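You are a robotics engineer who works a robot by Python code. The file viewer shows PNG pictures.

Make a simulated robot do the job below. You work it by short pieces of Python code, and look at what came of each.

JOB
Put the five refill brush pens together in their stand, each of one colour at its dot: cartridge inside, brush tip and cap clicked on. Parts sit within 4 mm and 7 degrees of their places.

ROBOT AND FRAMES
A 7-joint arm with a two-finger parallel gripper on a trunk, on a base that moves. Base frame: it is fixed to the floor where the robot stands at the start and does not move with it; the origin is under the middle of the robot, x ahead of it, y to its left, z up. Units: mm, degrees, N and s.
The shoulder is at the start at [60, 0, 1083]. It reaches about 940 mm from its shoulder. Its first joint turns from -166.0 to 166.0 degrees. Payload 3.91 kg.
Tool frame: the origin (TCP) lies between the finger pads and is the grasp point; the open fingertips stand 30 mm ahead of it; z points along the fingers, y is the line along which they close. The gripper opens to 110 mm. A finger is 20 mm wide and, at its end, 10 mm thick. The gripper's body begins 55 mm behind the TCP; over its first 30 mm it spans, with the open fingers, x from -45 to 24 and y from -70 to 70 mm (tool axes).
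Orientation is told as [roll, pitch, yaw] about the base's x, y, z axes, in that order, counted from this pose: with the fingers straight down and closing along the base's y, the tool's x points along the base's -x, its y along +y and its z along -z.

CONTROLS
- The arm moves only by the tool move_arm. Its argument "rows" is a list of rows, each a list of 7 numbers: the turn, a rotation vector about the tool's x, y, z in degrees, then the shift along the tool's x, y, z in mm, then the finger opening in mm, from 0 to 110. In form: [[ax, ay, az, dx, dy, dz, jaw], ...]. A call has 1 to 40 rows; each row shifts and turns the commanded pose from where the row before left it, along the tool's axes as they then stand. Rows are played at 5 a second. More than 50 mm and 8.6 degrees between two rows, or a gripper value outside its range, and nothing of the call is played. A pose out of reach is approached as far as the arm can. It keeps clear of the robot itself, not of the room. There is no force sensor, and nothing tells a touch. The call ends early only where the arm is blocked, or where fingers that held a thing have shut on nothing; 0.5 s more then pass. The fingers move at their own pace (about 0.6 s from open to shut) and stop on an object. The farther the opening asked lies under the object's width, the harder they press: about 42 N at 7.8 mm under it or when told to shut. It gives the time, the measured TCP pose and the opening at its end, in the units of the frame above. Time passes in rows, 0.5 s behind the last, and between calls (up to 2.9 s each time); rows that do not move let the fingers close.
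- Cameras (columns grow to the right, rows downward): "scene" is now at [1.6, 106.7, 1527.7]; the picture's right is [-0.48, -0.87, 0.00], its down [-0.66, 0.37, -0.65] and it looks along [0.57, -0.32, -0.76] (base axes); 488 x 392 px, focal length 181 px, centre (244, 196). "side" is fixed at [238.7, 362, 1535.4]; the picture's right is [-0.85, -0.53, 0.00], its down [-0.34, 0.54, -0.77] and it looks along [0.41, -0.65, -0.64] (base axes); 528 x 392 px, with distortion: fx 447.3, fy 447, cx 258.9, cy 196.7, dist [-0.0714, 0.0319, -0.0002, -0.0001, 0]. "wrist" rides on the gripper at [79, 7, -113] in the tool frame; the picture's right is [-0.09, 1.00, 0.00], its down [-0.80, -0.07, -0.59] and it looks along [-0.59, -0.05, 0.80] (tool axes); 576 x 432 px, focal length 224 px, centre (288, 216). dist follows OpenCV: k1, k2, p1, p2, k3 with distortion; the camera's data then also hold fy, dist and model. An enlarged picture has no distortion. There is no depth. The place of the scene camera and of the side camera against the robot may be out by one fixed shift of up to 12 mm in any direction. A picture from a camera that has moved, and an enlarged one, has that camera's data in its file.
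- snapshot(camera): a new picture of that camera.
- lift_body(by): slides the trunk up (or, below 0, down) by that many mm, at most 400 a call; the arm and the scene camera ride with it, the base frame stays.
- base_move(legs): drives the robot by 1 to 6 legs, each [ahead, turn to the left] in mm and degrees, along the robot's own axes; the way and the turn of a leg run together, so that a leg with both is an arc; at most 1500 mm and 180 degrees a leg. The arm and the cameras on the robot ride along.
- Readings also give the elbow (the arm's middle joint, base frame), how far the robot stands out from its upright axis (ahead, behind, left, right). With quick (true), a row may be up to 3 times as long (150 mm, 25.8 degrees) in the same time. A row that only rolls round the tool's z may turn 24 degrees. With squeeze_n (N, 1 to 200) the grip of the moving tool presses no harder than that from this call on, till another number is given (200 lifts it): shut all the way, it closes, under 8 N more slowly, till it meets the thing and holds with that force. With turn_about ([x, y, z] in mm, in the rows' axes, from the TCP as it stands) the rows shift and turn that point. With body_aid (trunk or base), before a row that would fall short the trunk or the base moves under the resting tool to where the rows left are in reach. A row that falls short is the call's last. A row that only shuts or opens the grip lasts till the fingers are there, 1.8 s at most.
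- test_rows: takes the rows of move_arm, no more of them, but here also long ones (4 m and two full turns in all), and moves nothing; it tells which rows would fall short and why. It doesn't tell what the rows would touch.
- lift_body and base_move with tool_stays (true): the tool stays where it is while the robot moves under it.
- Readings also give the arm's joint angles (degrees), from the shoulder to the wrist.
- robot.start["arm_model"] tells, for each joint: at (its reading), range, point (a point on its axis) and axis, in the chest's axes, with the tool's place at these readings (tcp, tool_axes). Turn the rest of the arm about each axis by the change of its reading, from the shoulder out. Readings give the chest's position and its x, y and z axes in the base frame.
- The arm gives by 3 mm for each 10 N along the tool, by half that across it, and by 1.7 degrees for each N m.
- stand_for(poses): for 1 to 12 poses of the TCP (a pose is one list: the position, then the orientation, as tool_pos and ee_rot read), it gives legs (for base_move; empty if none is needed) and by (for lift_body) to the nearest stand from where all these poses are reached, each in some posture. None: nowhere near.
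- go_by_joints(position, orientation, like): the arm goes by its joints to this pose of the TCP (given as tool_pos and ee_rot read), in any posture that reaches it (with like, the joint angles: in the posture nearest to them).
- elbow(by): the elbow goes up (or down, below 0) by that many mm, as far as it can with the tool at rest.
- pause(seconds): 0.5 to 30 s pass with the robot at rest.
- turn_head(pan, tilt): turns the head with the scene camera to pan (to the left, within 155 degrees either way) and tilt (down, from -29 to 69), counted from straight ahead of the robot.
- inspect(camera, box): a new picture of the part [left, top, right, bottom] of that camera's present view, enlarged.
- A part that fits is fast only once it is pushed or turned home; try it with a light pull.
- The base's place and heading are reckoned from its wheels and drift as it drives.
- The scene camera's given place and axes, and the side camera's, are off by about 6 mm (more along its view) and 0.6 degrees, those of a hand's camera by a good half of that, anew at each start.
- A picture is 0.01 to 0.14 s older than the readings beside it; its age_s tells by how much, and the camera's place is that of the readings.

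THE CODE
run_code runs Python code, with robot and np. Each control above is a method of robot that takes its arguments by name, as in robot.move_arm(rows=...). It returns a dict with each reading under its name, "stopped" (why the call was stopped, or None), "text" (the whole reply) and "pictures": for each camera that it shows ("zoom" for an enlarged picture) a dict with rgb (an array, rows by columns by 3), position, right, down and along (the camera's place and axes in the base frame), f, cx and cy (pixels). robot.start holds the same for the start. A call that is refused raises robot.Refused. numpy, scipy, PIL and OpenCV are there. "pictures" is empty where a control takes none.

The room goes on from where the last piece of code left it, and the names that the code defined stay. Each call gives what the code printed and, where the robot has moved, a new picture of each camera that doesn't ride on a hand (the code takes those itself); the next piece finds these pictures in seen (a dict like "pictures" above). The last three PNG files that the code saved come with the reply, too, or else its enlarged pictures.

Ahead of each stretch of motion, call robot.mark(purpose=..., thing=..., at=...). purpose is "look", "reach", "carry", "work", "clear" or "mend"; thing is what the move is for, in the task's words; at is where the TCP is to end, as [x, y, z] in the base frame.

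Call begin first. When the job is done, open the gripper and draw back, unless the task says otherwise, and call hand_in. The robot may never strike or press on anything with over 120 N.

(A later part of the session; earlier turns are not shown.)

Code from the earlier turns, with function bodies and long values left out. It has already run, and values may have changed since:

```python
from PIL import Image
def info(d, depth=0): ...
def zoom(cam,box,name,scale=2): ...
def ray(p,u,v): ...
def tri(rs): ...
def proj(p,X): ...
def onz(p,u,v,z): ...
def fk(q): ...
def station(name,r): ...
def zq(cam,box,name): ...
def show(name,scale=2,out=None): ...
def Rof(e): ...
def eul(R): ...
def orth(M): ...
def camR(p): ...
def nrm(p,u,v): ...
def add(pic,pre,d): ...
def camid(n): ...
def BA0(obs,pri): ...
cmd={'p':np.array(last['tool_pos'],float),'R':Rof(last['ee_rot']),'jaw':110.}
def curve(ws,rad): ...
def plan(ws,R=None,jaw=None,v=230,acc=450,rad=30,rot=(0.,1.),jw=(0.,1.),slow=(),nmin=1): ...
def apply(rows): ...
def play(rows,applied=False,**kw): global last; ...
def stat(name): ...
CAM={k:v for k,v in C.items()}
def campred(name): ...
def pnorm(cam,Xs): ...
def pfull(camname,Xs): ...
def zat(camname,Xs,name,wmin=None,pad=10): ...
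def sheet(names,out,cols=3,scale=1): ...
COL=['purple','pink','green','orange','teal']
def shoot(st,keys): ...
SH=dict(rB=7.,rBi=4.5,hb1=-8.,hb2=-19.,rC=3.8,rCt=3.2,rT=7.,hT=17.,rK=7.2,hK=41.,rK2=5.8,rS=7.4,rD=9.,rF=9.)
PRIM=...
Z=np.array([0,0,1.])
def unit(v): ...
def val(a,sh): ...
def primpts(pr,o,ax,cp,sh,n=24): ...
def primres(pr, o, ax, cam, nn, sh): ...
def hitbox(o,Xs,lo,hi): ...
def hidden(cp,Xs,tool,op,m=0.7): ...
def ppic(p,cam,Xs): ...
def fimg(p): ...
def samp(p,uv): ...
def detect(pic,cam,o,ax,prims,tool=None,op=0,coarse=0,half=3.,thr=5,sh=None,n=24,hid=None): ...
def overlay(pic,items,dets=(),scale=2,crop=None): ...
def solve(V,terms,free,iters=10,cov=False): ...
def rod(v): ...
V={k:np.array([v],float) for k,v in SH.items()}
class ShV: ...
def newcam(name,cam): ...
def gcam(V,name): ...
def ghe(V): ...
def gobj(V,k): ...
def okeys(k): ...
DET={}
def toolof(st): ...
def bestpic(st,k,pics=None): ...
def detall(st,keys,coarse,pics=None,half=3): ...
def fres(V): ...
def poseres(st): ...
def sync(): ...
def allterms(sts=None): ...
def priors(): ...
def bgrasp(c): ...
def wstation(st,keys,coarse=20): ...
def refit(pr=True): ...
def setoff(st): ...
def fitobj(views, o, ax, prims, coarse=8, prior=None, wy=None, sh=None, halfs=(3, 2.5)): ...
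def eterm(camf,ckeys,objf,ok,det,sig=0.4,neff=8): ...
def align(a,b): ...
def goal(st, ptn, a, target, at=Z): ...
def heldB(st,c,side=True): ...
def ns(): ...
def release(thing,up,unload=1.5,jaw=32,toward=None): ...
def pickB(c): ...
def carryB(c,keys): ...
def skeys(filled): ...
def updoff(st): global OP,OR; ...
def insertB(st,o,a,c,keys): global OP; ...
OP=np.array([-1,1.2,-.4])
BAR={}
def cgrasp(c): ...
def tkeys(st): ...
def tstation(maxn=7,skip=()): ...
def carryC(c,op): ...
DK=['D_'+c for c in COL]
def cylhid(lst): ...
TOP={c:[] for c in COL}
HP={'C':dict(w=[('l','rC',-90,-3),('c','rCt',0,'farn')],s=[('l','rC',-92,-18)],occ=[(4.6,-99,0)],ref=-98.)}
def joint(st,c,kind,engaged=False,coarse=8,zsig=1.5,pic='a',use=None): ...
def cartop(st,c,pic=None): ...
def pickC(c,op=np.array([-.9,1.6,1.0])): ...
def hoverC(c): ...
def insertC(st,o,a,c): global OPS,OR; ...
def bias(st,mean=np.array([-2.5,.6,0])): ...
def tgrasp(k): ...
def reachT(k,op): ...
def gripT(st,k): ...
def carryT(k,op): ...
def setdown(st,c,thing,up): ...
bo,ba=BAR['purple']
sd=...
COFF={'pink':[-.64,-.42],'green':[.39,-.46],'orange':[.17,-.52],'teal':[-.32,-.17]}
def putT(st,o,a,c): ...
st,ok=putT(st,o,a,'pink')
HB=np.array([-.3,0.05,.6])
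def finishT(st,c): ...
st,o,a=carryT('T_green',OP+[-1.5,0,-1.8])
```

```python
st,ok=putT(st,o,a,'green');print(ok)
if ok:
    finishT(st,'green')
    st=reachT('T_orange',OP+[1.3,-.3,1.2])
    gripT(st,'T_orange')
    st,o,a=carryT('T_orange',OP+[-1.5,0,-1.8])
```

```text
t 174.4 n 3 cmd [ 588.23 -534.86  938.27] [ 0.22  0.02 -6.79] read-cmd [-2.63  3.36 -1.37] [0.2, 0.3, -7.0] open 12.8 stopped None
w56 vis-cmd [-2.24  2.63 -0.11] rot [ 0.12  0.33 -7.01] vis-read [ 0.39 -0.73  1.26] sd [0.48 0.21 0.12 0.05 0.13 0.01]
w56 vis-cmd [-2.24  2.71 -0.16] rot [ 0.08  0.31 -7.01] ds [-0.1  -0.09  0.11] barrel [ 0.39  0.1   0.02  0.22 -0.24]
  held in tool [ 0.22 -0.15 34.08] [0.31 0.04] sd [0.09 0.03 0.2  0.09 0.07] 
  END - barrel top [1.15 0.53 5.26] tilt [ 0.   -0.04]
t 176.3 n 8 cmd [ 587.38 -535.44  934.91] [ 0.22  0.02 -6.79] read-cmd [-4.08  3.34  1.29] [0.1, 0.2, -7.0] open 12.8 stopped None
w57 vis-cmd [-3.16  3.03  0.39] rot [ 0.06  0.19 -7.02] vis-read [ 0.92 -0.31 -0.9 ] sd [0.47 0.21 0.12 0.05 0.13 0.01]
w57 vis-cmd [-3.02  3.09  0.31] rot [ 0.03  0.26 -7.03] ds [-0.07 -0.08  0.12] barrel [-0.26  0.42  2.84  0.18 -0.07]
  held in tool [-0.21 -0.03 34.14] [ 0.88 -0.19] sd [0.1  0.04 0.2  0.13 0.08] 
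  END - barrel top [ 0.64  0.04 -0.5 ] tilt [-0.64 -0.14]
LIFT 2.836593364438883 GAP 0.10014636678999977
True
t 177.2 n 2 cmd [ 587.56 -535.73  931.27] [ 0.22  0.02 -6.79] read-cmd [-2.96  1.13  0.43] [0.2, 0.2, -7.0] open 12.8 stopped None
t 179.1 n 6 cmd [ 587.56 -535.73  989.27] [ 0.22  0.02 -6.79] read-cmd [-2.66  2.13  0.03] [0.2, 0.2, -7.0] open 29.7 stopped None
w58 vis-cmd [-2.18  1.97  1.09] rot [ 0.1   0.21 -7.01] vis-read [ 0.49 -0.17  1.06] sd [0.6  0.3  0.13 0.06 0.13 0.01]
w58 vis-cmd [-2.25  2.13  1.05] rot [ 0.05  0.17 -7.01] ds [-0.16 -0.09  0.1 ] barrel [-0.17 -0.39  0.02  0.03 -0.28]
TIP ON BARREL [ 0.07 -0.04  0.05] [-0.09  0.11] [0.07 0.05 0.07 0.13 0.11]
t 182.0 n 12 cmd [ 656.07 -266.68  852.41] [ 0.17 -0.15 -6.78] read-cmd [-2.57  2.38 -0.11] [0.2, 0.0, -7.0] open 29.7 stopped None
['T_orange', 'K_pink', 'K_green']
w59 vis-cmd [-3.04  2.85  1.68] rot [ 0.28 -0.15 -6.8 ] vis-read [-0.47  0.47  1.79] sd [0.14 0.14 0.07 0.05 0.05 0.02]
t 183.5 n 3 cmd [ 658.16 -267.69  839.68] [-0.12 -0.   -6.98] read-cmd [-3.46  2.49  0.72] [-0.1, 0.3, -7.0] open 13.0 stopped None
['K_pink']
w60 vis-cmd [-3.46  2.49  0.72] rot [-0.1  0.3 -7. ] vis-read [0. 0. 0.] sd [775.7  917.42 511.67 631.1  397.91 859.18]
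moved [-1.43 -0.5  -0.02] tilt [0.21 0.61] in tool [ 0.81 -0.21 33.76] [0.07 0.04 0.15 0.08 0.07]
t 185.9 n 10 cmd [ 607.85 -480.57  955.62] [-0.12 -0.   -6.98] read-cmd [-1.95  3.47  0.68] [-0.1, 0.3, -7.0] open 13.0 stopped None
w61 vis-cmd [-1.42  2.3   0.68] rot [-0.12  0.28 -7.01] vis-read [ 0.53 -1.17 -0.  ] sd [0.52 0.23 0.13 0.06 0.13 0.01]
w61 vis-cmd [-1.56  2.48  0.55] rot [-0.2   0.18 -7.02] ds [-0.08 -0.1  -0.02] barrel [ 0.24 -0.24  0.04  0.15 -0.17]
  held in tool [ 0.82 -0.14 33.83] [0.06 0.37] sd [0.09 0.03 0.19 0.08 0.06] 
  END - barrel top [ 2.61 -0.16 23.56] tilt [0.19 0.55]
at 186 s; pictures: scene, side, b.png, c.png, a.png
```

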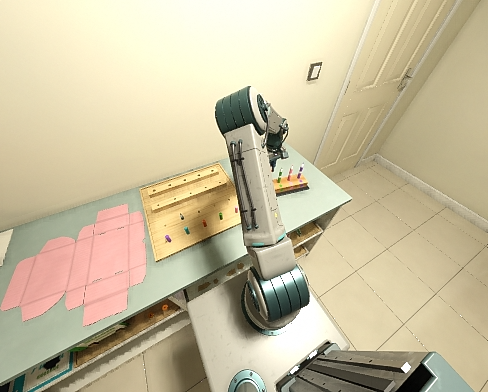

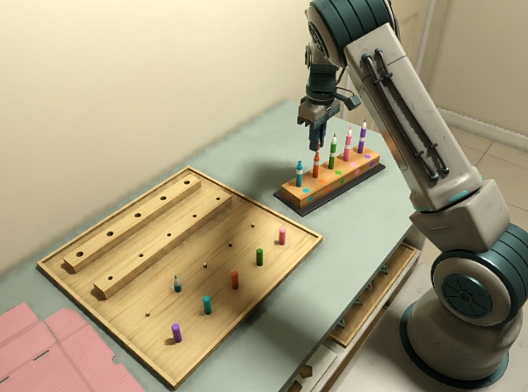

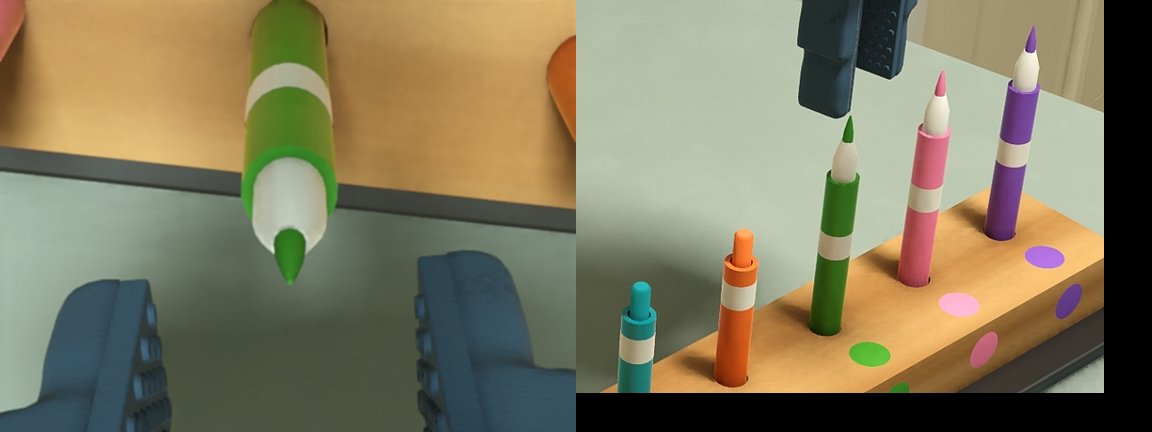

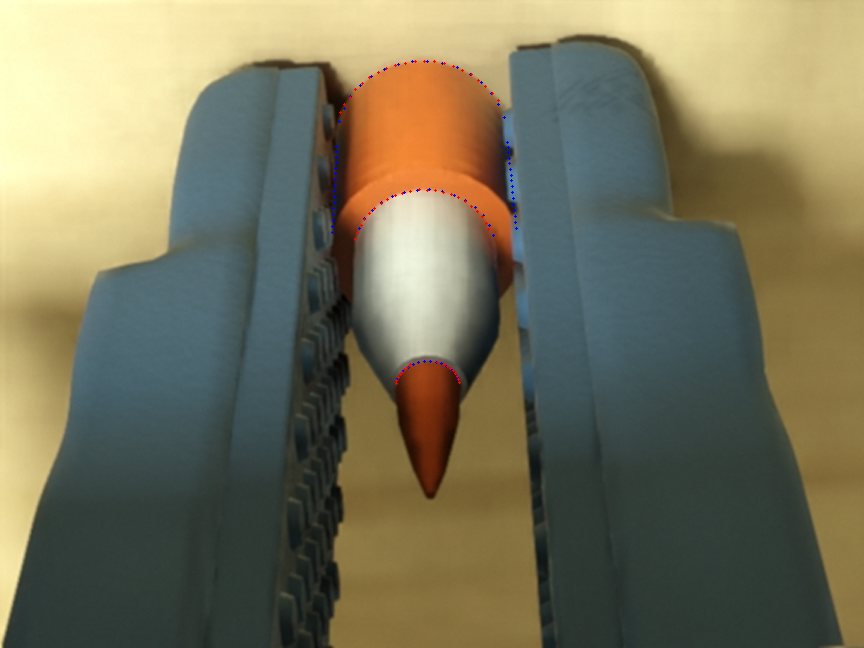

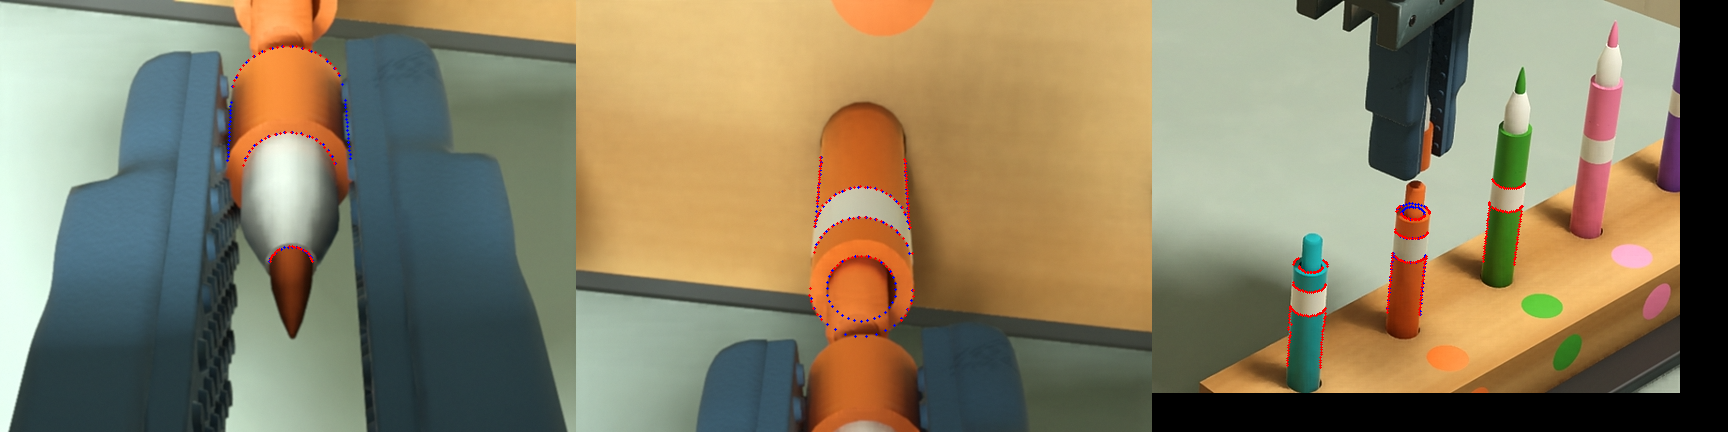

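```python
st,ok=putT(st,o+[-.6,0,0],a,'orange');print(ok)
if ok:
    finishT(st,'orange')
    st=reachT('T_teal',np.array([-1.6,2.3,1.7]))
    gripT(st,'T_teal')
    st,o,a=carryT('T_teal',np.array([-2.6,2.3,0]))
```

```text
t 187.1 n 4 cmd [ 606.14 -480.78  937.46] [ 0.17 -0.06 -6.98] read-cmd [-2.34  2.78  0.84] [0.4, -0.1, -7.0] open 13.0 stopped None
w62 vis-cmd [-2.68  2.51  0.92] rot [ 0.32 -0.04 -7.01] vis-read [-0.35 -0.27  0.08] sd [0.47 0.2  0.13 0.05 0.13 0.01]
w62 vis-cmd [-2.73  2.59  0.84] rot [ 0.27 -0.08 -7.02] ds [-0.1  -0.07  0.  ] barrel [ 0.21 -0.26  0.02  0.12 -0.18]
  held in tool [ 0.81 -0.13 33.89] [-0.    0.34] sd [0.09 0.03 0.2  0.09 0.06] 
  END - barrel top [-0.04  0.03  5.65] tilt [-0.07  0.08]
t 189.1 n 8 cmd [ 606.47 -480.86  933.71] [ 0.17 -0.06 -6.98] read-cmd [-2.87  1.96  0.09] [0.4, -0.1, -7.0] open 13.0 stopped None
w63 vis-cmd [-3.07  2.06  0.37] rot [ 0.3  -0.03 -6.98] vis-read [-0.2   0.1   0.29] sd [0.46 0.2  0.13 0.05 0.13 0.01]
w63 vis-cmd [-2.99  2.11  0.25] rot [ 0.26  0.   -6.99] ds [-0.11 -0.1  -0.01] barrel [ 0.09 -0.78  1.72  0.08 -0.45]
  held in tool [ 0.62 -0.08 33.91] [0.28 0.03] sd [0.1  0.04 0.2  0.13 0.07] 
  END - barrel top [ 0.3   0.01 -0.4 ] tilt [-0.3 -0.2]
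LIFT 1.7165079328769224 GAP 0.19899447992384012
True
t 189.7 n 1 cmd [ 606.41 -480.32  931.2 ] [ 0.17 -0.06 -6.98] read-cmd [-2.51  2.12  0.9 ] [0.4, 0.0, -7.0] open 13.0 stopped None
t 191.5 n 6 cmd [ 606.41 -480.32  989.2 ] [ 0.17 -0.06 -6.98] read-cmd [-3.51  1.52  0.9 ] [0.3, 0.0, -7.0] open 30.0 stopped None
w64 vis-cmd [-2.56  1.85  1.26] rot [ 0.26 -0.02 -6.98] vis-read [0.95 0.33 0.36] sd [0.59 0.29 0.15 0.06 0.13 0.01]
w64 vis-cmd [-2.66  1.99  1.17] rot [ 0.21 -0.07 -6.99] ds [-0.16 -0.07 -0.03] barrel [ 0.38  0.31  0.02  0.15 -0.15]
TIP ON BARREL [-0.06  0.05  0.25] [-0.11 -0.06] [0.07 0.05 0.07 0.13 0.11]
t 195.3 n 16 cmd [685.11 -28.89 852.96] [-0.04  0.01 -6.99] read-cmd [-1.41  2.49  0.44] [0.1, -0.1, -7.0] open 33.1 stopped None
['T_teal', 'K_teal', 'K_orange']
w65 vis-cmd [-1.91  2.07  2.16] rot [ 0.19 -0.54 -6.82] vis-read [-0.5  -0.42  1.73] sd [0.1  0.11 0.05 0.04 0.04 0.01]
t 196.6 n 3 cmd [685.42 -28.66 839.2 ] [-0.23  0.54 -7.17] read-cmd [-2.22  2.56  1.6 ] [-0.3, 0.6, -7.5] open 13.0 stopped None
['K_teal', 'K_orange']
w66 vis-cmd [-2.22  2.56  1.6 ] rot [-0.3  0.6 -7.5] vis-read [0. 0. 0.] sd [779.08 916.66 507.89 626.92 399.67 861.42]
moved [-0.49  0.2  -0.01] tilt [-0.01  0.34] in tool [-0.22 -0.13 34.14] [0.07 0.04 0.15 0.08 0.08]
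t 199.9 n 14 cmd [ 623.33 -424.99  955.88] [-0.23  0.54 -7.17] read-cmd [-2.33  2.79  0.22] [-0.3, 0.6, -7.5] open 13.0 stopped None
w67 vis-cmd [-2.81  2.95  0.74] rot [-0.18  0.63 -7.53] vis-read [-0.48  0.17  0.52] sd [0.51 0.22 0.19 0.06 0.12 0.01]
w67 vis-cmd [-2.77  3.03  0.38] rot [-0.26  0.61 -7.55] ds [-0.19 -0.06 -0.04] barrel [ 0.27  0.19 -0.02  0.05 -0.08]
  held in tool [-0.17 -0.09 34.2 ] [ 0.46 -0.06] sd [0.09 0.03 0.19 0.08 0.06] 
  END - barrel top [-0.85  0.48 23.35] tilt [0.18 0.18]
at 200 s; pictures: scene, side, b.png, c.png, a.png
```

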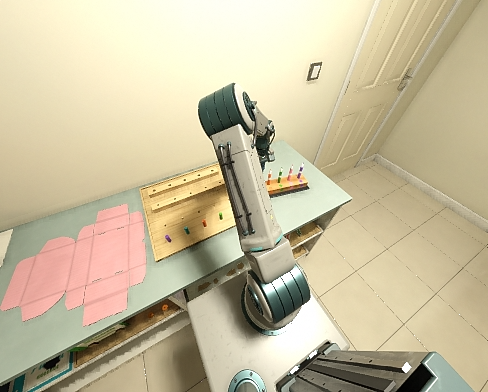

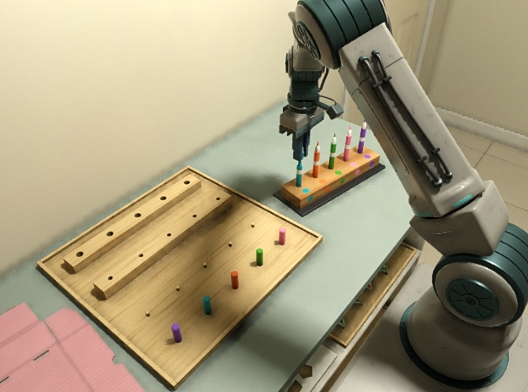

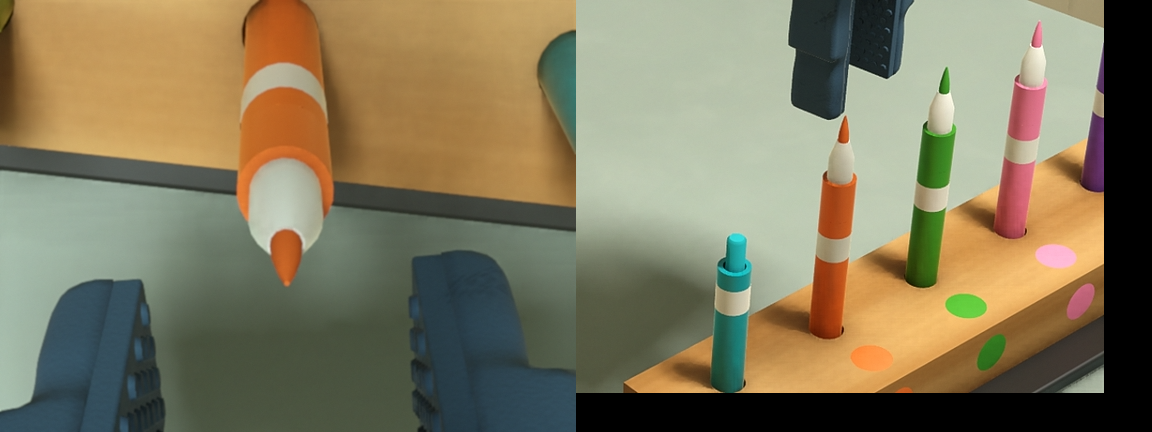

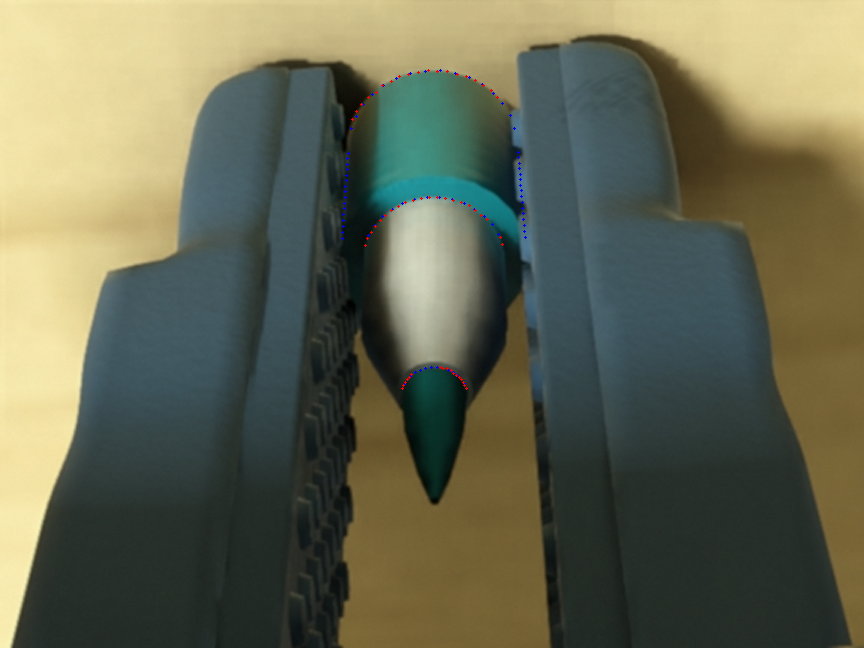

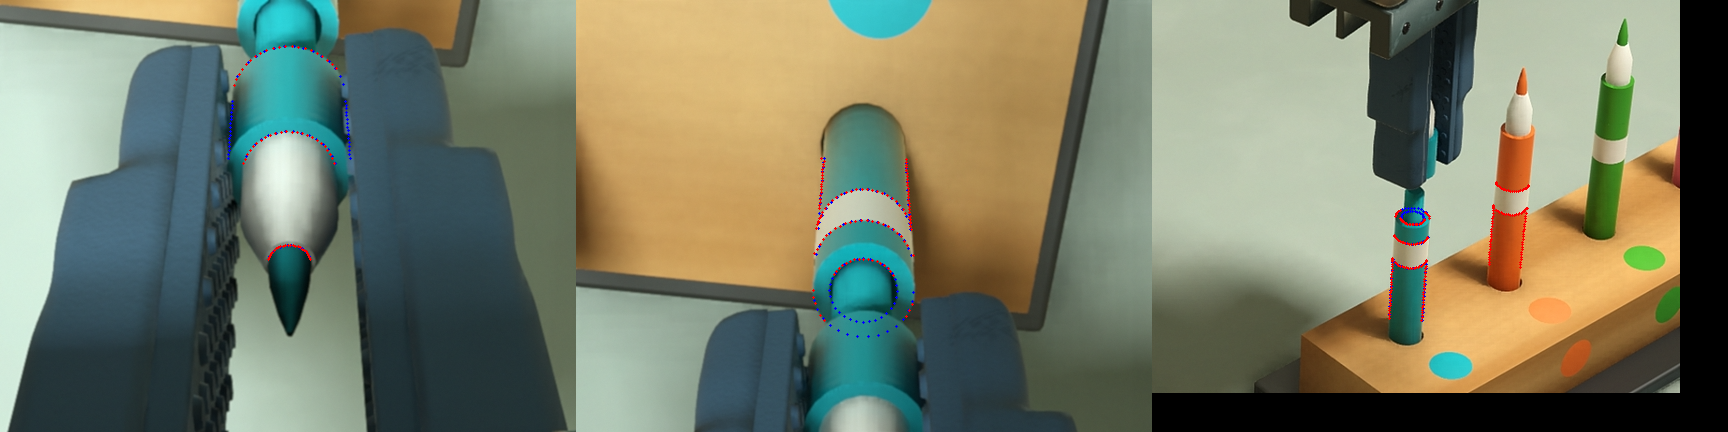

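```python
def tgrasp(k):return gobj(V,k)[0]+[0,0,30+(4 if k[0]=='T' else 18)]
st,ok=putT(st,o+[.3,-.2,0],a,'teal');print(ok)
if ok:
    finishT(st,'teal')
    st=reachT('K_purple',np.array([-1.9,2.3,1.7]))
    show(st+'_full',1.5,'a')
    k='K_purple';Image.fromarray(overlay(st+'_'+k,[(CAM[st],*gobj(V,k),PRIM['K'])],DET[st,k])).save('c.png')
```

```text
t 200.8 n 3 cmd [ 624.03 -425.42  937.93] [-0.13  0.46 -7.17] read-cmd [-2.33  2.12  1.67] [-0.3, 0.6, -7.5] open 13.0 stopped None
w68 vis-cmd [-2.32  2.69  1.52] rot [-0.2   0.63 -7.49] vis-read [ 0.01  0.57 -0.15] sd [0.46 0.19 0.17 0.05 0.12 0.01]
w68 vis-cmd [-2.3   2.71  1.35] rot [-0.24  0.62 -7.5 ] ds [-0.2  -0.05 -0.02] barrel [ 0.26  0.17 -0.03  0.01 -0.14]
  held in tool [-0.17 -0.08 34.25] [ 0.39 -0.07] sd [0.09 0.03 0.19 0.08 0.06] 
  END - barrel top [ 0.32 -0.23  6.33] tilt [0.25 0.13]
t 202.6 n 8 cmd [ 624.01 -425.24  933.51] [-0.13  0.46 -7.17] read-cmd [-2.51  2.04  0.59] [-0.3, 0.6, -7.5] open 13.0 stopped None
w69 vis-cmd [-2.66  2.15  0.77] rot [-0.17  0.6  -7.53] vis-read [-0.15  0.11  0.18] sd [0.48 0.24 0.19 0.07 0.13 0.02]
w69 vis-cmd [-2.55  2.17  0.57] rot [-0.22  0.64 -7.54] ds [-0.19 -0.03 -0.03] barrel [ 0.12 -0.43  1.63  0.11 -0.15]
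  held in tool [-0.21 -0.12 34.29] [ 0.42 -0.02] sd [0.09 0.03 0.2  0.12 0.07] 
  END - barrel top [ 0.21 -0.02 -0.58] tilt [0.24 0.17]
LIFT 1.6250604407504596 GAP 0.021116572926871413
True
t 203.2 n 1 cmd [ 623.93 -424.94  931.08] [-0.13  0.46 -7.17] read-cmd [-3.73  2.34  1.82] [-0.3, 0.6, -7.5] open 13.0 stopped None
t 205.0 n 6 cmd [ 623.93 -424.94  989.08] [-0.13  0.46 -7.17] read-cmd [-2.23  2.04 -0.48] [-0.3, 0.6, -7.5] open 30.2 stopped None
w70 vis-cmd [-2.3   2.19  1.24] rot [-0.21  0.62 -7.52] vis-read [-0.07  0.15  1.73] sd [0.59 0.27 0.21 0.06 0.13 0.01]
w70 vis-cmd [-2.32  2.26  1.06] rot [-0.25  0.59 -7.54] ds [-0.17 -0.03 -0.04] barrel [-0.57 -0.02 -0.03 -0.11 -0.13]
TIP ON BARREL [-0.05  0.1   0.25] [ 0.05 -0.09] [0.07 0.05 0.07 0.13 0.11]
t 208.6 n 16 cmd [610.26  60.62 866.96] [ 0.12 -0.13 -6.63] read-cmd [-2.36  2.78  1.04] [0.1, -0.1, -6.5] open 32.9 stopped None
['K_purple', 'K_teal', 'K_orange']
w71 vis-cmd [-1.69  2.59  1.17] rot [ 0.08  0.15 -6.7 ] vis-read [ 0.67 -0.19  0.14] sd [0.21 0.1  0.1  0.03 0.06 0.02]
at 209 s; pictures: scene, side, b.png, a.png, c.png
```

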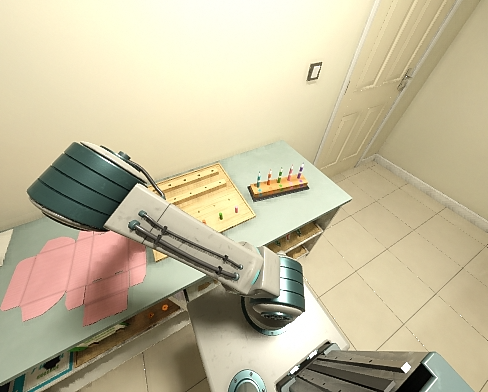

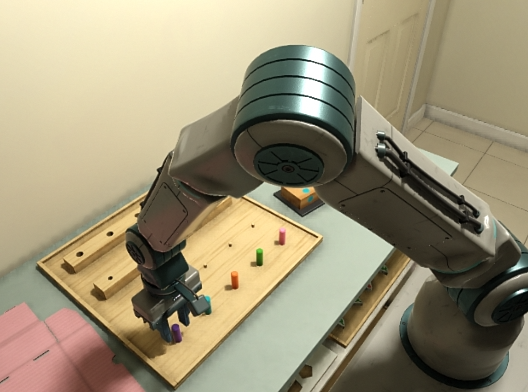

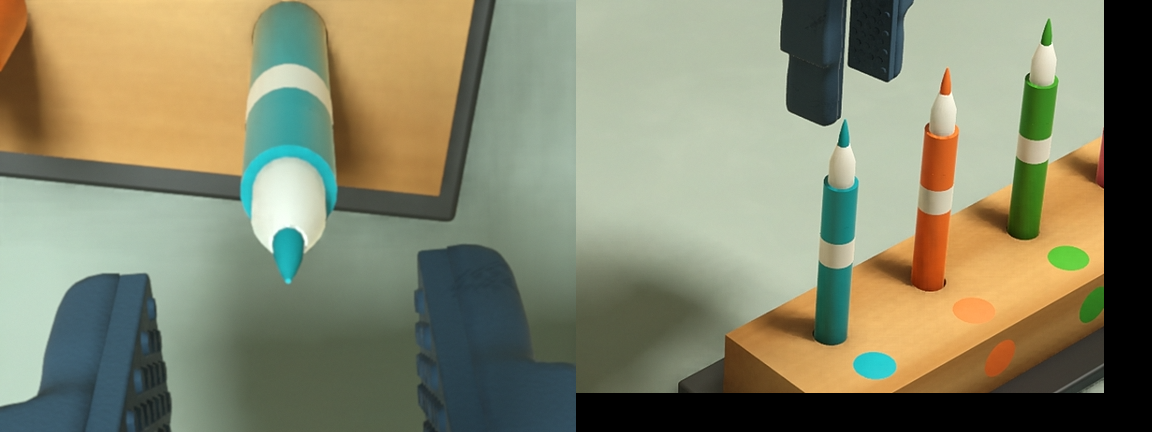

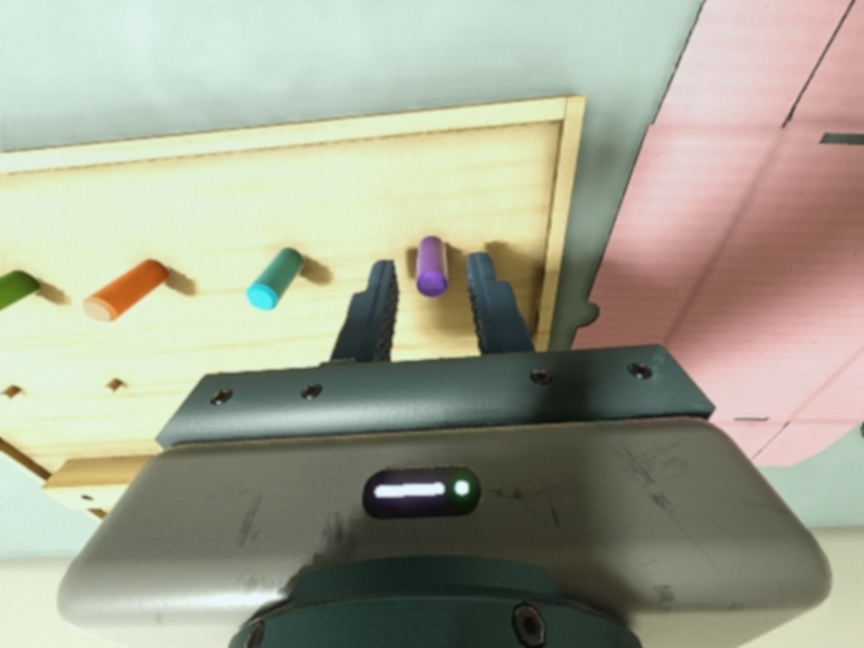

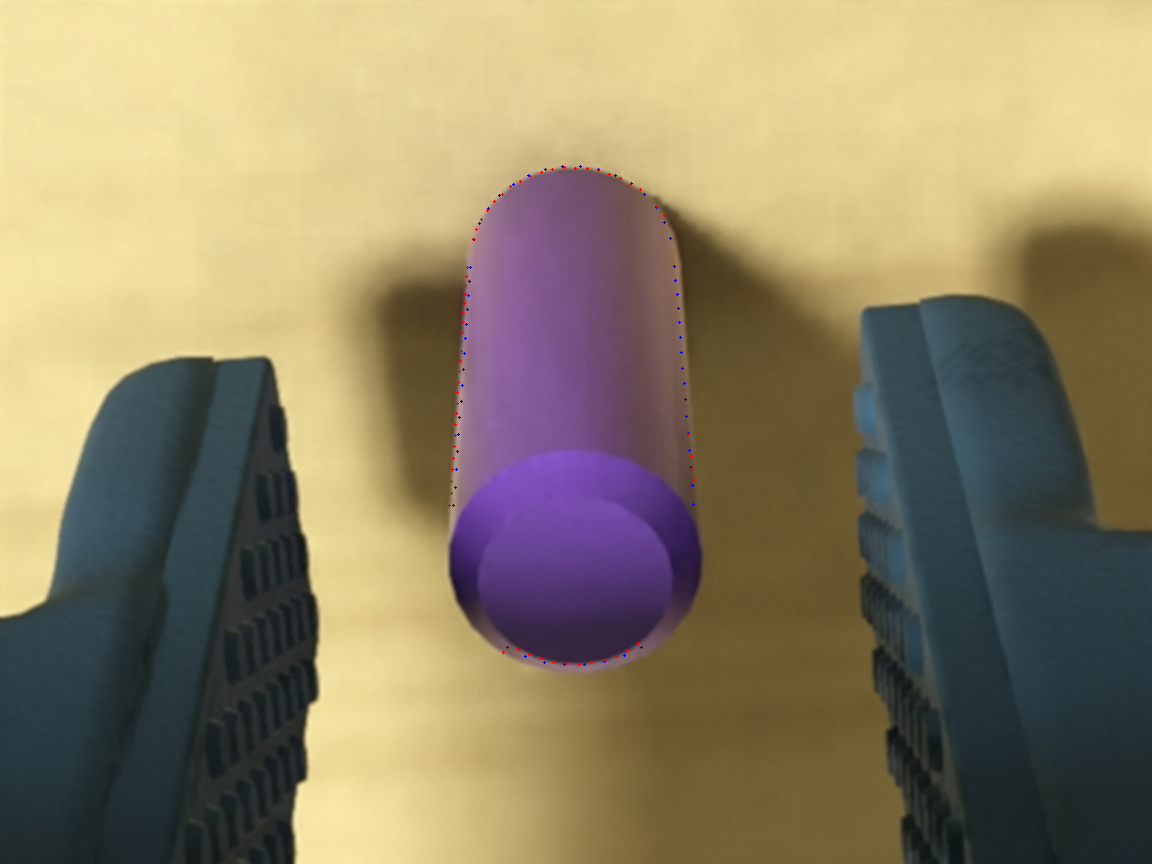

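```python
for k_,v_ in dict(rK=7.2,hK1=42.,rK2=5.45,hK=44.).items():SH[k_]=v_;V[k_]=np.array([v_])
PRIM['K']=[('l','rK',2,39),('c','rK',0,'near'),('c','rK','hK1','near'),('c','rK2','hK','all')]
KK=['K_'+c for c in COL]
for key in list(DET):
    if key[1][0]=='K' and key[0] not in (st,'side'):del DET[key]
for rep in range(2):
    detall(st,['K_purple','K_teal','K_orange'],0,half=3.5-rep)
    for k in KK:DET['side',k]=detect('side_Kt_'+k[2:],CAM['side'],*gobj(V,k),PRIM['K'],half=2-.5*rep)
    solve(V,allterms([st,'side']),['rK','hK1','rK2','hK','cam_'+st]);sync()
print({k:round(float(SH[k]),2) for k in ('rK','hK1','rK2','hK')},toolof(st)[1]-cmd['p'],eul(toolof(st)[0]))
HP['K']=dict(w=PRIM['K'],s=[('l','rK',1,30),('c','rK',0,'near')],occ=[(7.6,0,44.5)],ref=0.,tx=1.)
PBS=[('l','rB',-52,-21),('c','rB','hb1','near'),('c','rB','hb2','near'),('l','rT',-7,16),('c','rW','hT','near'),('c','rN','hN','near')]
for c in COL:TOP[c]=[]
gripT(st,'K_purple')
st,o,a=carryT('K_purple',np.array([-3,2.3,-.3]))
show('y'+st,2,'b')
```

```text
{'rK': 7.17, 'hK1': 41.08, 'rK2': 5.49, 'hK': 43.28} [-2.08  2.6   1.19] [ 0.1  -0.03 -6.59]
t 210.1 n 3 cmd [610.44  60.32 854.18] [ 0.02 -0.11 -7.04] read-cmd [-2.24  3.48 -0.28] [-0.1, -0.1, -7.0] open 13.5 stopped None
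['K_teal', 'K_orange']
w72 vis-cmd [-1.98  3.05  1.21] rot [ 0.08 -0.03 -7.05] vis-read [ 0.26 -0.43  1.48] sd [0.12 0.06 0.11 0.03 0.04 0.02]
moved [-0.58  0.49  0.07] tilt [ 0.08 -0.19] in tool [ 0.7  -0.1  48.65] [0.06 0.04 0.13 0.06 0.06]
t 214.9 n 22 cmd [ 550.85 -645.09 1001.69] [ 0.02 -0.11 -7.04] read-cmd [-4.85  2.59  0.11] [0.0, -0.2, -7.0] open 13.5 stopped None
w73 vis-cmd [-4.11  2.34  0.41] rot [ 0.08 -0.25 -7.1 ] vis-read [ 0.74 -0.25  0.3 ] sd [0.61 0.3  0.25 0.06 0.13 0.02]
w73 vis-cmd [-4.11  2.43  0.56] rot [ 0.04 -0.25 -7.1 ] ds [-0.21 -0.15  0.1 ] barrel [-0.34  0.44 -0.06  0.02  0.08]
  held in tool [ 0.9  -0.07 48.3 ] [-0.15 -0.1 ] sd [0.06 0.03 0.12 0.05 0.05] 
  END - barrel top [-0.76 -0.25 55.27] tilt [-0.12 -0.13]
at 215 s; pictures: scene, side, c.png, a.png, b.png
```

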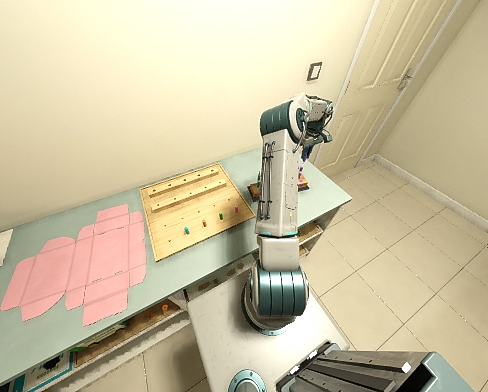

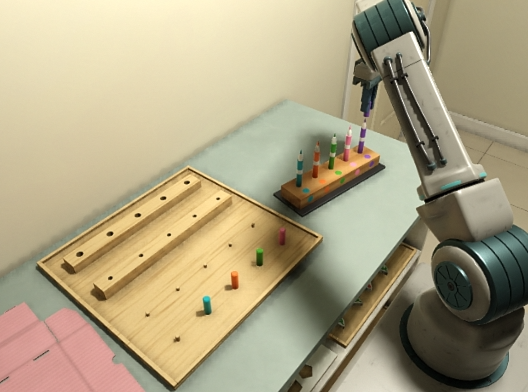

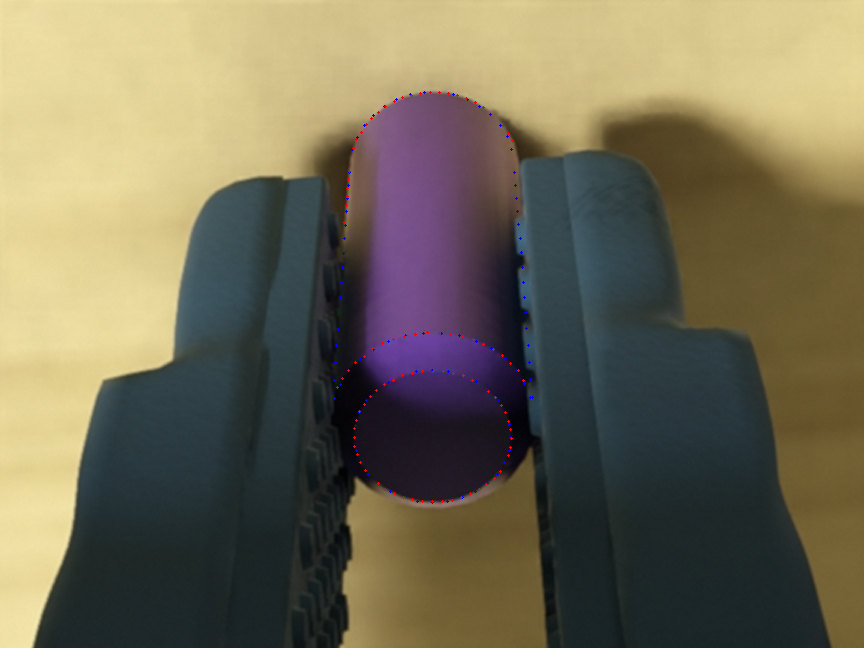

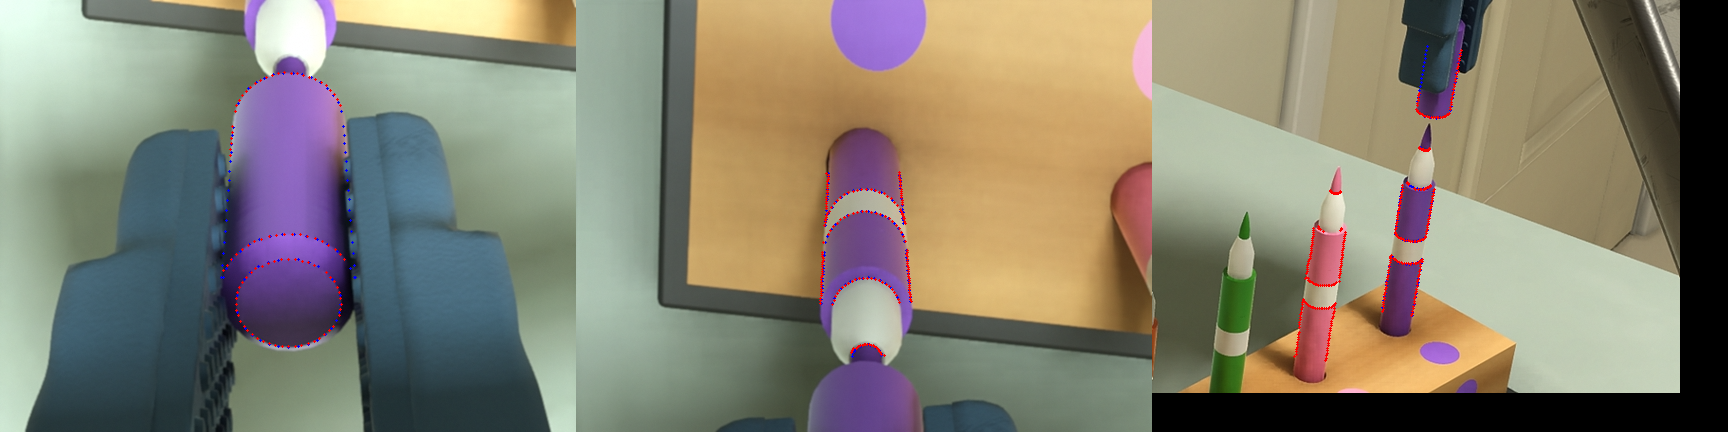

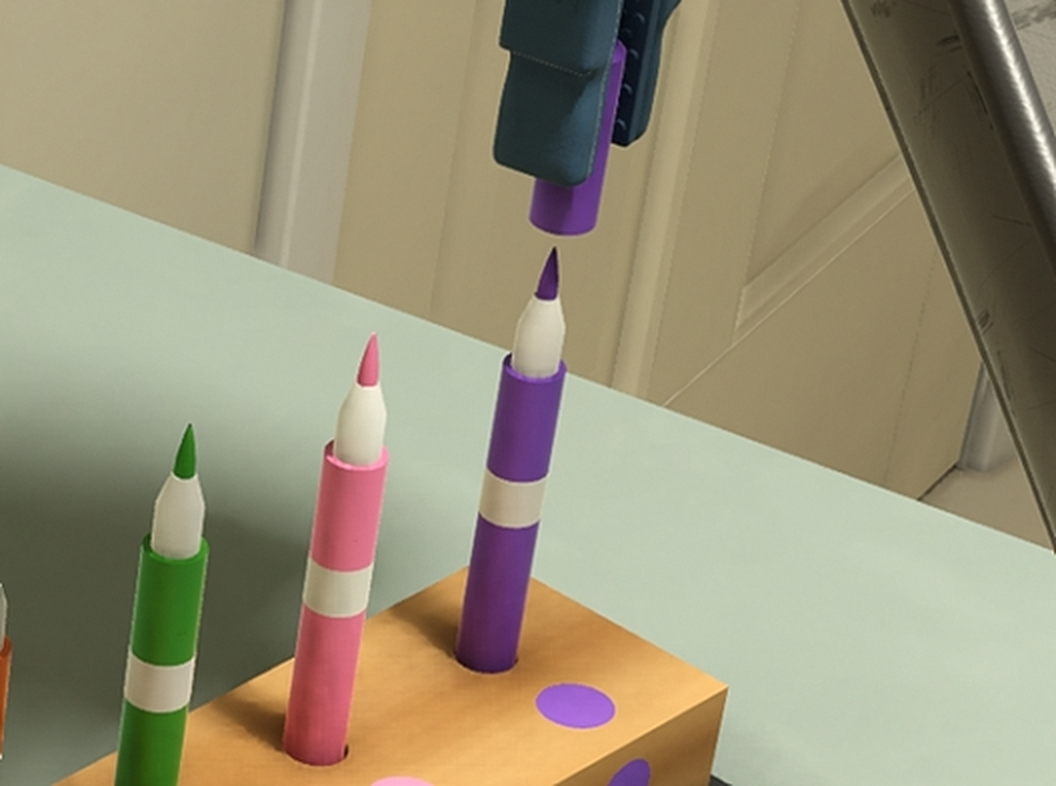

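```python
def lowerK(st,o,a,c):
    bo,ba=BAR[c];assert np.linalg.norm((o-bo)[:2])<4
    ax=0.5*(bo+gobj(V,'S_'+c)[0]+60.2*Z);b=0.8*bias(st,np.array([-3.,2.3,0]))
    p1,R=goal(st,o+b,unit(2*a+Z),ax+42*Z);p2,R=goal(st,o+b,unit(2*a+Z),ax+23*Z)
    r=play(plan([p1,p2],R=R,v=50,rad=3,rot=(0,.4)))
    st=ns();wstation(st,DK);o,a=joint(st,c,'K',zsig=.3,pic='b')
    e=o-BAR[c][0];assert e[2]<25.5 and np.linalg.norm(e[:2])<1.8 and a[2]>.999
    return st,o,a
st,o,a=lowerK(st,o,a,'purple')
bo,ba=BAR['purple'];ax=0.5*(bo+18*ba+gobj(V,'S_purple')[0]+78.2*Z)
p1,R=goal(st,o,Z,ax+2.5*Z);p2,R=goal(st,o,Z,ax-6.5*Z)
robot.mark(purpose='work',thing='purple cap',at=(p2+[0,0,6.5]).round().tolist())
play(plan([p1,p2],R=R,v=16,rad=1))
st=ns();wstation(st,DK);o,a=joint(st,'purple','K',zsig=.3)
```

```text
t 216.2 n 4 cmd [ 551.4  -644.94  969.45] [-0.07 -0.04 -7.04] read-cmd [-4.    2.84  1.15] [0.0, -0.1, -7.0] open 13.5 stopped None
w74 vis-cmd [-3.99  2.22  0.99] rot [ 0.07 -0.12 -7.14] vis-read [ 0.01 -0.62 -0.16] sd [0.54 0.25 0.22 0.06 0.13 0.01]
w74 vis-cmd [-4.08  2.21  0.9 ] rot [ 0.09 -0.18 -7.13] ds [-0.19 -0.17  0.11] barrel [-0.37  0.49  0.03 -0.06  0.14]
  held in tool [ 1.06 -0.05 48.01] [-0.15 -0.1 ] sd [0.06 0.03 0.14 0.05 0.05] 
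  END - barrel top [-0.37 -0.29 23.56] tilt [-0.05 -0.18]
t 217.1 n 4 cmd [ 551.94 -644.88  957.37] [-0.07 -0.04 -7.04] read-cmd [-6.24  1.88  6.83] [-0.2, -0.2, -7.0] open 13.5 stopped None
w75 vis-cmd [-4.47  1.97  7.11] rot [-0.1  -0.29 -7.13] vis-read [1.78 0.09 0.28] sd [0.52 0.24 0.21 0.06 0.13 0.01]
w75 vis-cmd [-4.21  1.76  6.67] rot [ 0.01 -0.21 -7.12] ds [-0.26 -0.26  0.34] barrel [-0.49  0.04 -0.02 -0.08 -0.18]
  held in tool [ 1.3  -0.07 48.3 ] [-0.68 -0.1 ] sd [0.07 0.03 0.15 0.08 0.05] 
  END - barrel top [-0.05 -0.27 17.03] tilt [ 0.46 -0.16]
at 217 s; pictures: scene, side, b.png, a.png
```

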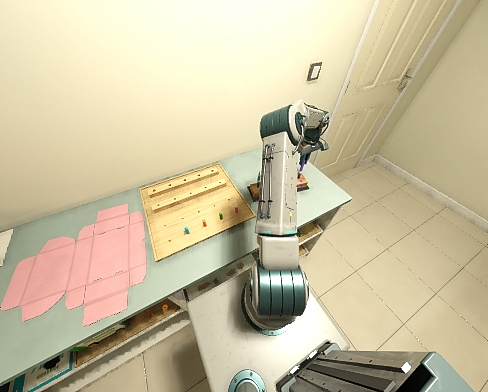

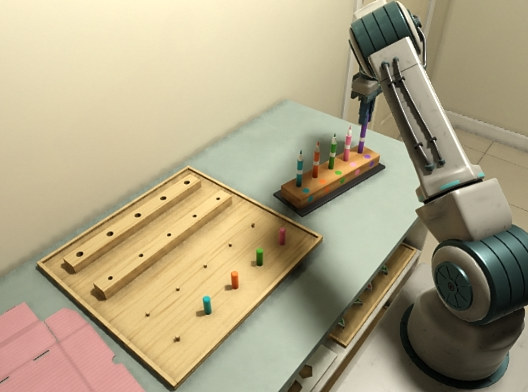

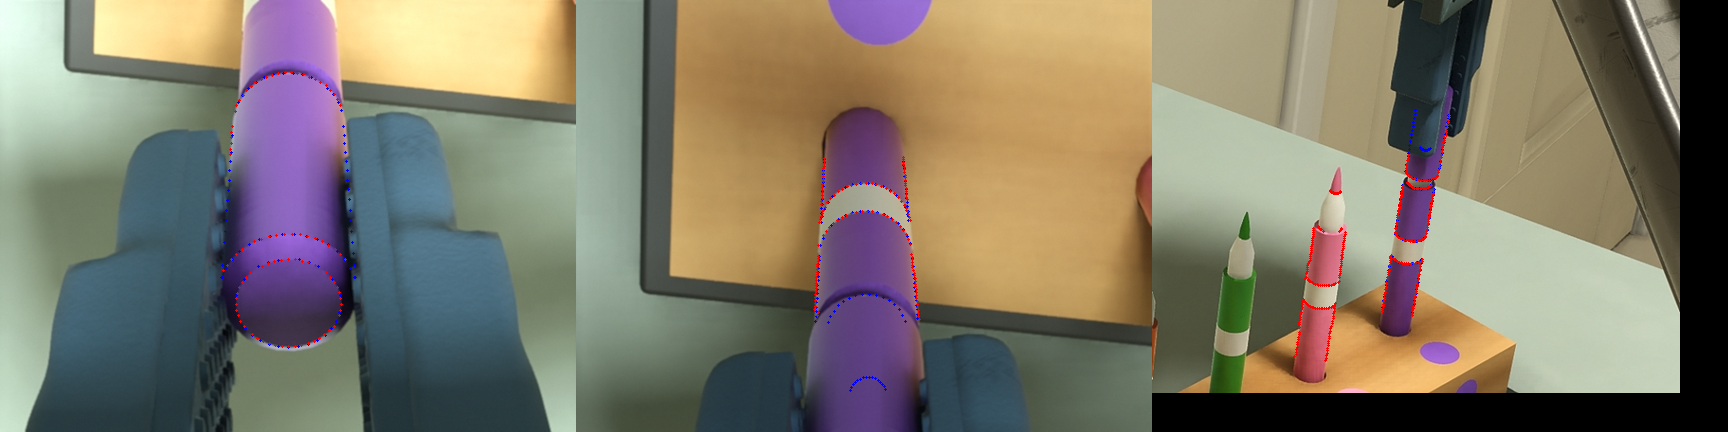

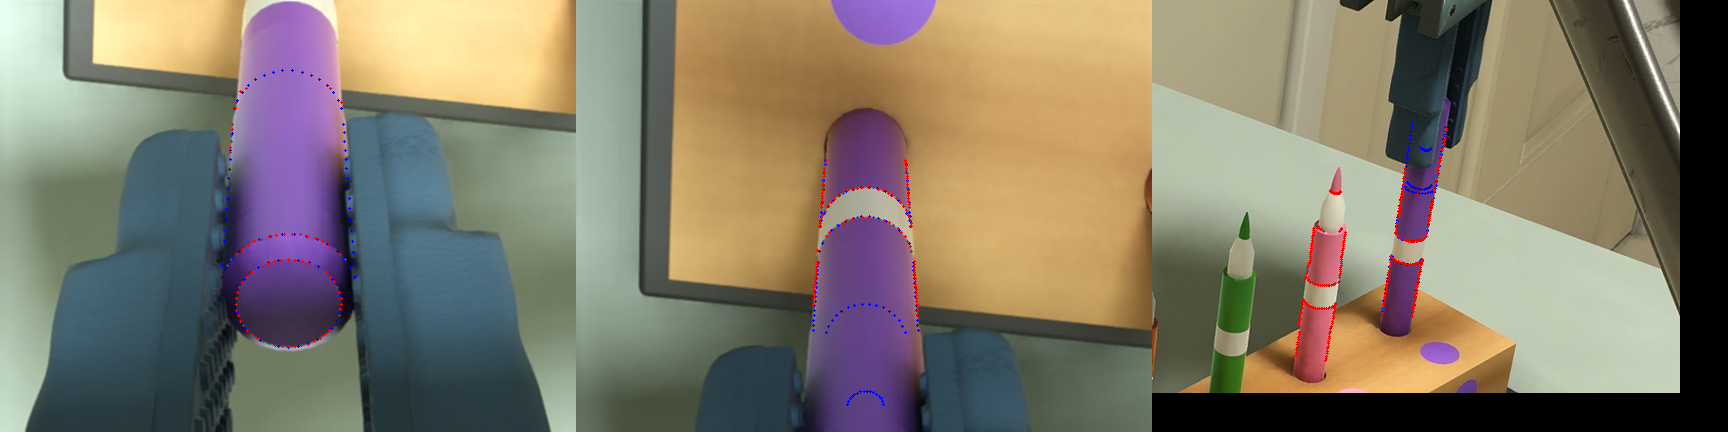

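```python
def checkK(c):
    st=ns();wstation(st,DK);o,a=joint(st,c,'K',zsig=.1,engaged=True,coarse=12,pic='e')
    lift=BAR[c][0][2]-gobj(V,'S_'+c)[0][2]-60.2;gap=(o-BAR[c][0])[2]-18;print('LIFT',lift,'GAP',gap)
    return st,lift>1.5 and gap<.6
def finishK(st,c,up=36):
    setdown(st,c,c+' cap',up)
    TOP[c]=[(7.6,18.3,62)]
    st=ns();wstation(st,DK);joint(st,c,None,pic='d');updoff(st)
    bo,ba=BAR[c];zat(st,[bo,bo+62*Z],st+'_t')
    o,a,D,sd=fitobj([(st+'_t',CAM[st],toolof(st),30),('y'+st,(CAM['side'][0],CAM['side'][1]+[-.15,-.15,.12]),toolof(st),30)],bo+18*ba,ba,[PRIM['K'][0]]+PRIM['K'][2:],coarse=4)
    print('CAP ON PEN',o-bo-18*ba,np.degrees(a[:2]),sd)
    sheet([st+'_t','y'+st],'b',cols=2)
play(plan([cmd['p']+[0,0,9.5]],v=25))
st,ok=checkK('purple');print(ok)
if ok:
    finishK(st,'purple')
    st=reachT('K_pink',np.array([-2.4,2.4,1.4]))
    gripT(st,'K_pink')
    st,o,a=carryT('K_pink',np.array([-3.3,2.3,.3]))
```

```text
t 218.1 n 3 cmd [ 551.94 -644.88  966.87] [-0.07 -0.04 -7.04] read-cmd [-5.14  2.08 -0.17] [0.0, -0.1, -7.1] open 13.5 stopped None
w76 vis-cmd [-4.03  2.31 -0.51] rot [ 0.05 -0.15 -7.16] vis-read [ 1.11  0.23 -0.34] sd [0.53 0.24 0.21 0.06 0.13 0.01]
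w76 vis-cmd [-3.73  2.07 -0.96] rot [ 0.16 -0.04 -7.14] ds [-0.27 -0.26  0.33] barrel [-0.15  0.44  1.71  0.05  0.01]
  held in tool [ 1.36 -0.11 48.34] [-0.79 -0.04] sd [0.06 0.03 0.09 0.07 0.05] 
  END - barrel top [-0.09 -0.26 17.12] tilt [ 0.71 -0.29]
LIFT 1.7052159866121173 GAP -0.8754485228621434
True
t 218.5 n 1 cmd [ 552.05 -645.19  964.37] [-0.07 -0.04 -7.04] read-cmd [-3.85  2.59 -0.47] [0.1, -0.2, -7.1] open 13.5 stopped None
t 220.1 n 5 cmd [ 552.05 -645.19 1000.37] [-0.07 -0.04 -7.04] read-cmd [-4.65  1.79  0.03] [0.1, -0.2, -7.1] open 29.5 stopped None
w77 vis-cmd [-3.69  2.07  0.21] rot [ 0.02 -0.23 -7.1 ] vis-read [0.96 0.28 0.17] sd [0.6  0.3  0.24 0.06 0.13 0.02]
w77 vis-cmd [-3.7   1.99  0.05] rot [ 0.06 -0.24 -7.09] ds [-0.28 -0.21  0.15] barrel [-0.24  0.44  0.03 -0.04  0.02]
CAP ON PEN [ 0.03  0.26 -0.07] [-0.2  -0.45] [0.18 0.08 0.07 0.24 0.12]
t 223.3 n 14 cmd [ 573.02 -257.26  867.26] [-0.13  0.2  -6.95] read-cmd [-2.72  1.06  0.54] [0.1, 0.3, -7.2] open 32.6 stopped None
['K_pink', 'K_green', 'K_orange']
w78 vis-cmd [-2.65  1.53  0.81] rot [ 0.    0.34 -7.12] vis-read [0.07 0.47 0.28] sd [0.09 0.07 0.06 0.02 0.03 0.01]
t 224.6 n 3 cmd [ 573.28 -256.39  854.55] [-0.13 -0.14 -6.83] read-cmd [-1.98  2.79  0.85] [-0.2, -0.2, -7.1] open 13.4 stopped None
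['K_green', 'K_orange']
w79 vis-cmd [-2.6   2.39  0.96] rot [-0.27 -0.08 -7.14] vis-read [-0.62 -0.4   0.11] sd [0.11 0.07 0.09 0.03 0.04 0.02]
moved [0.03 0.49 0.07] tilt [0.09 0.25] in tool [ 0.05 -0.14 48.78] [0.06 0.04 0.13 0.06 0.05]
t 227.8 n 14 cmd [ 568.95 -589.99 1001.21] [-0.13 -0.14 -6.83] read-cmd [-3.85  1.49  1.39] [-0.2, -0.2, -7.1] open 13.4 stopped None
w80 vis-cmd [-3.61  0.91  1.18] rot [-0.18 -0.23 -7.11] vis-read [ 0.25 -0.57 -0.21] sd [0.62 0.32 0.17 0.06 0.13 0.02]
w80 vis-cmd [-3.5   0.94  1.22] rot [-0.19 -0.19 -7.11] ds [-0.14 -0.03  0.04] barrel [ 0.33  0.19 -0.01  0.12 -0.05]
  held in tool [ 0.24 -0.13 48.47] [-0.17  0.01] sd [0.05 0.03 0.1  0.05 0.05] 
  END - barrel top [-0.59 -1.69 55.23] tilt [0.01 0.2 ]
at 228 s; pictures: scene, side, b.png, c.png, a.png
```

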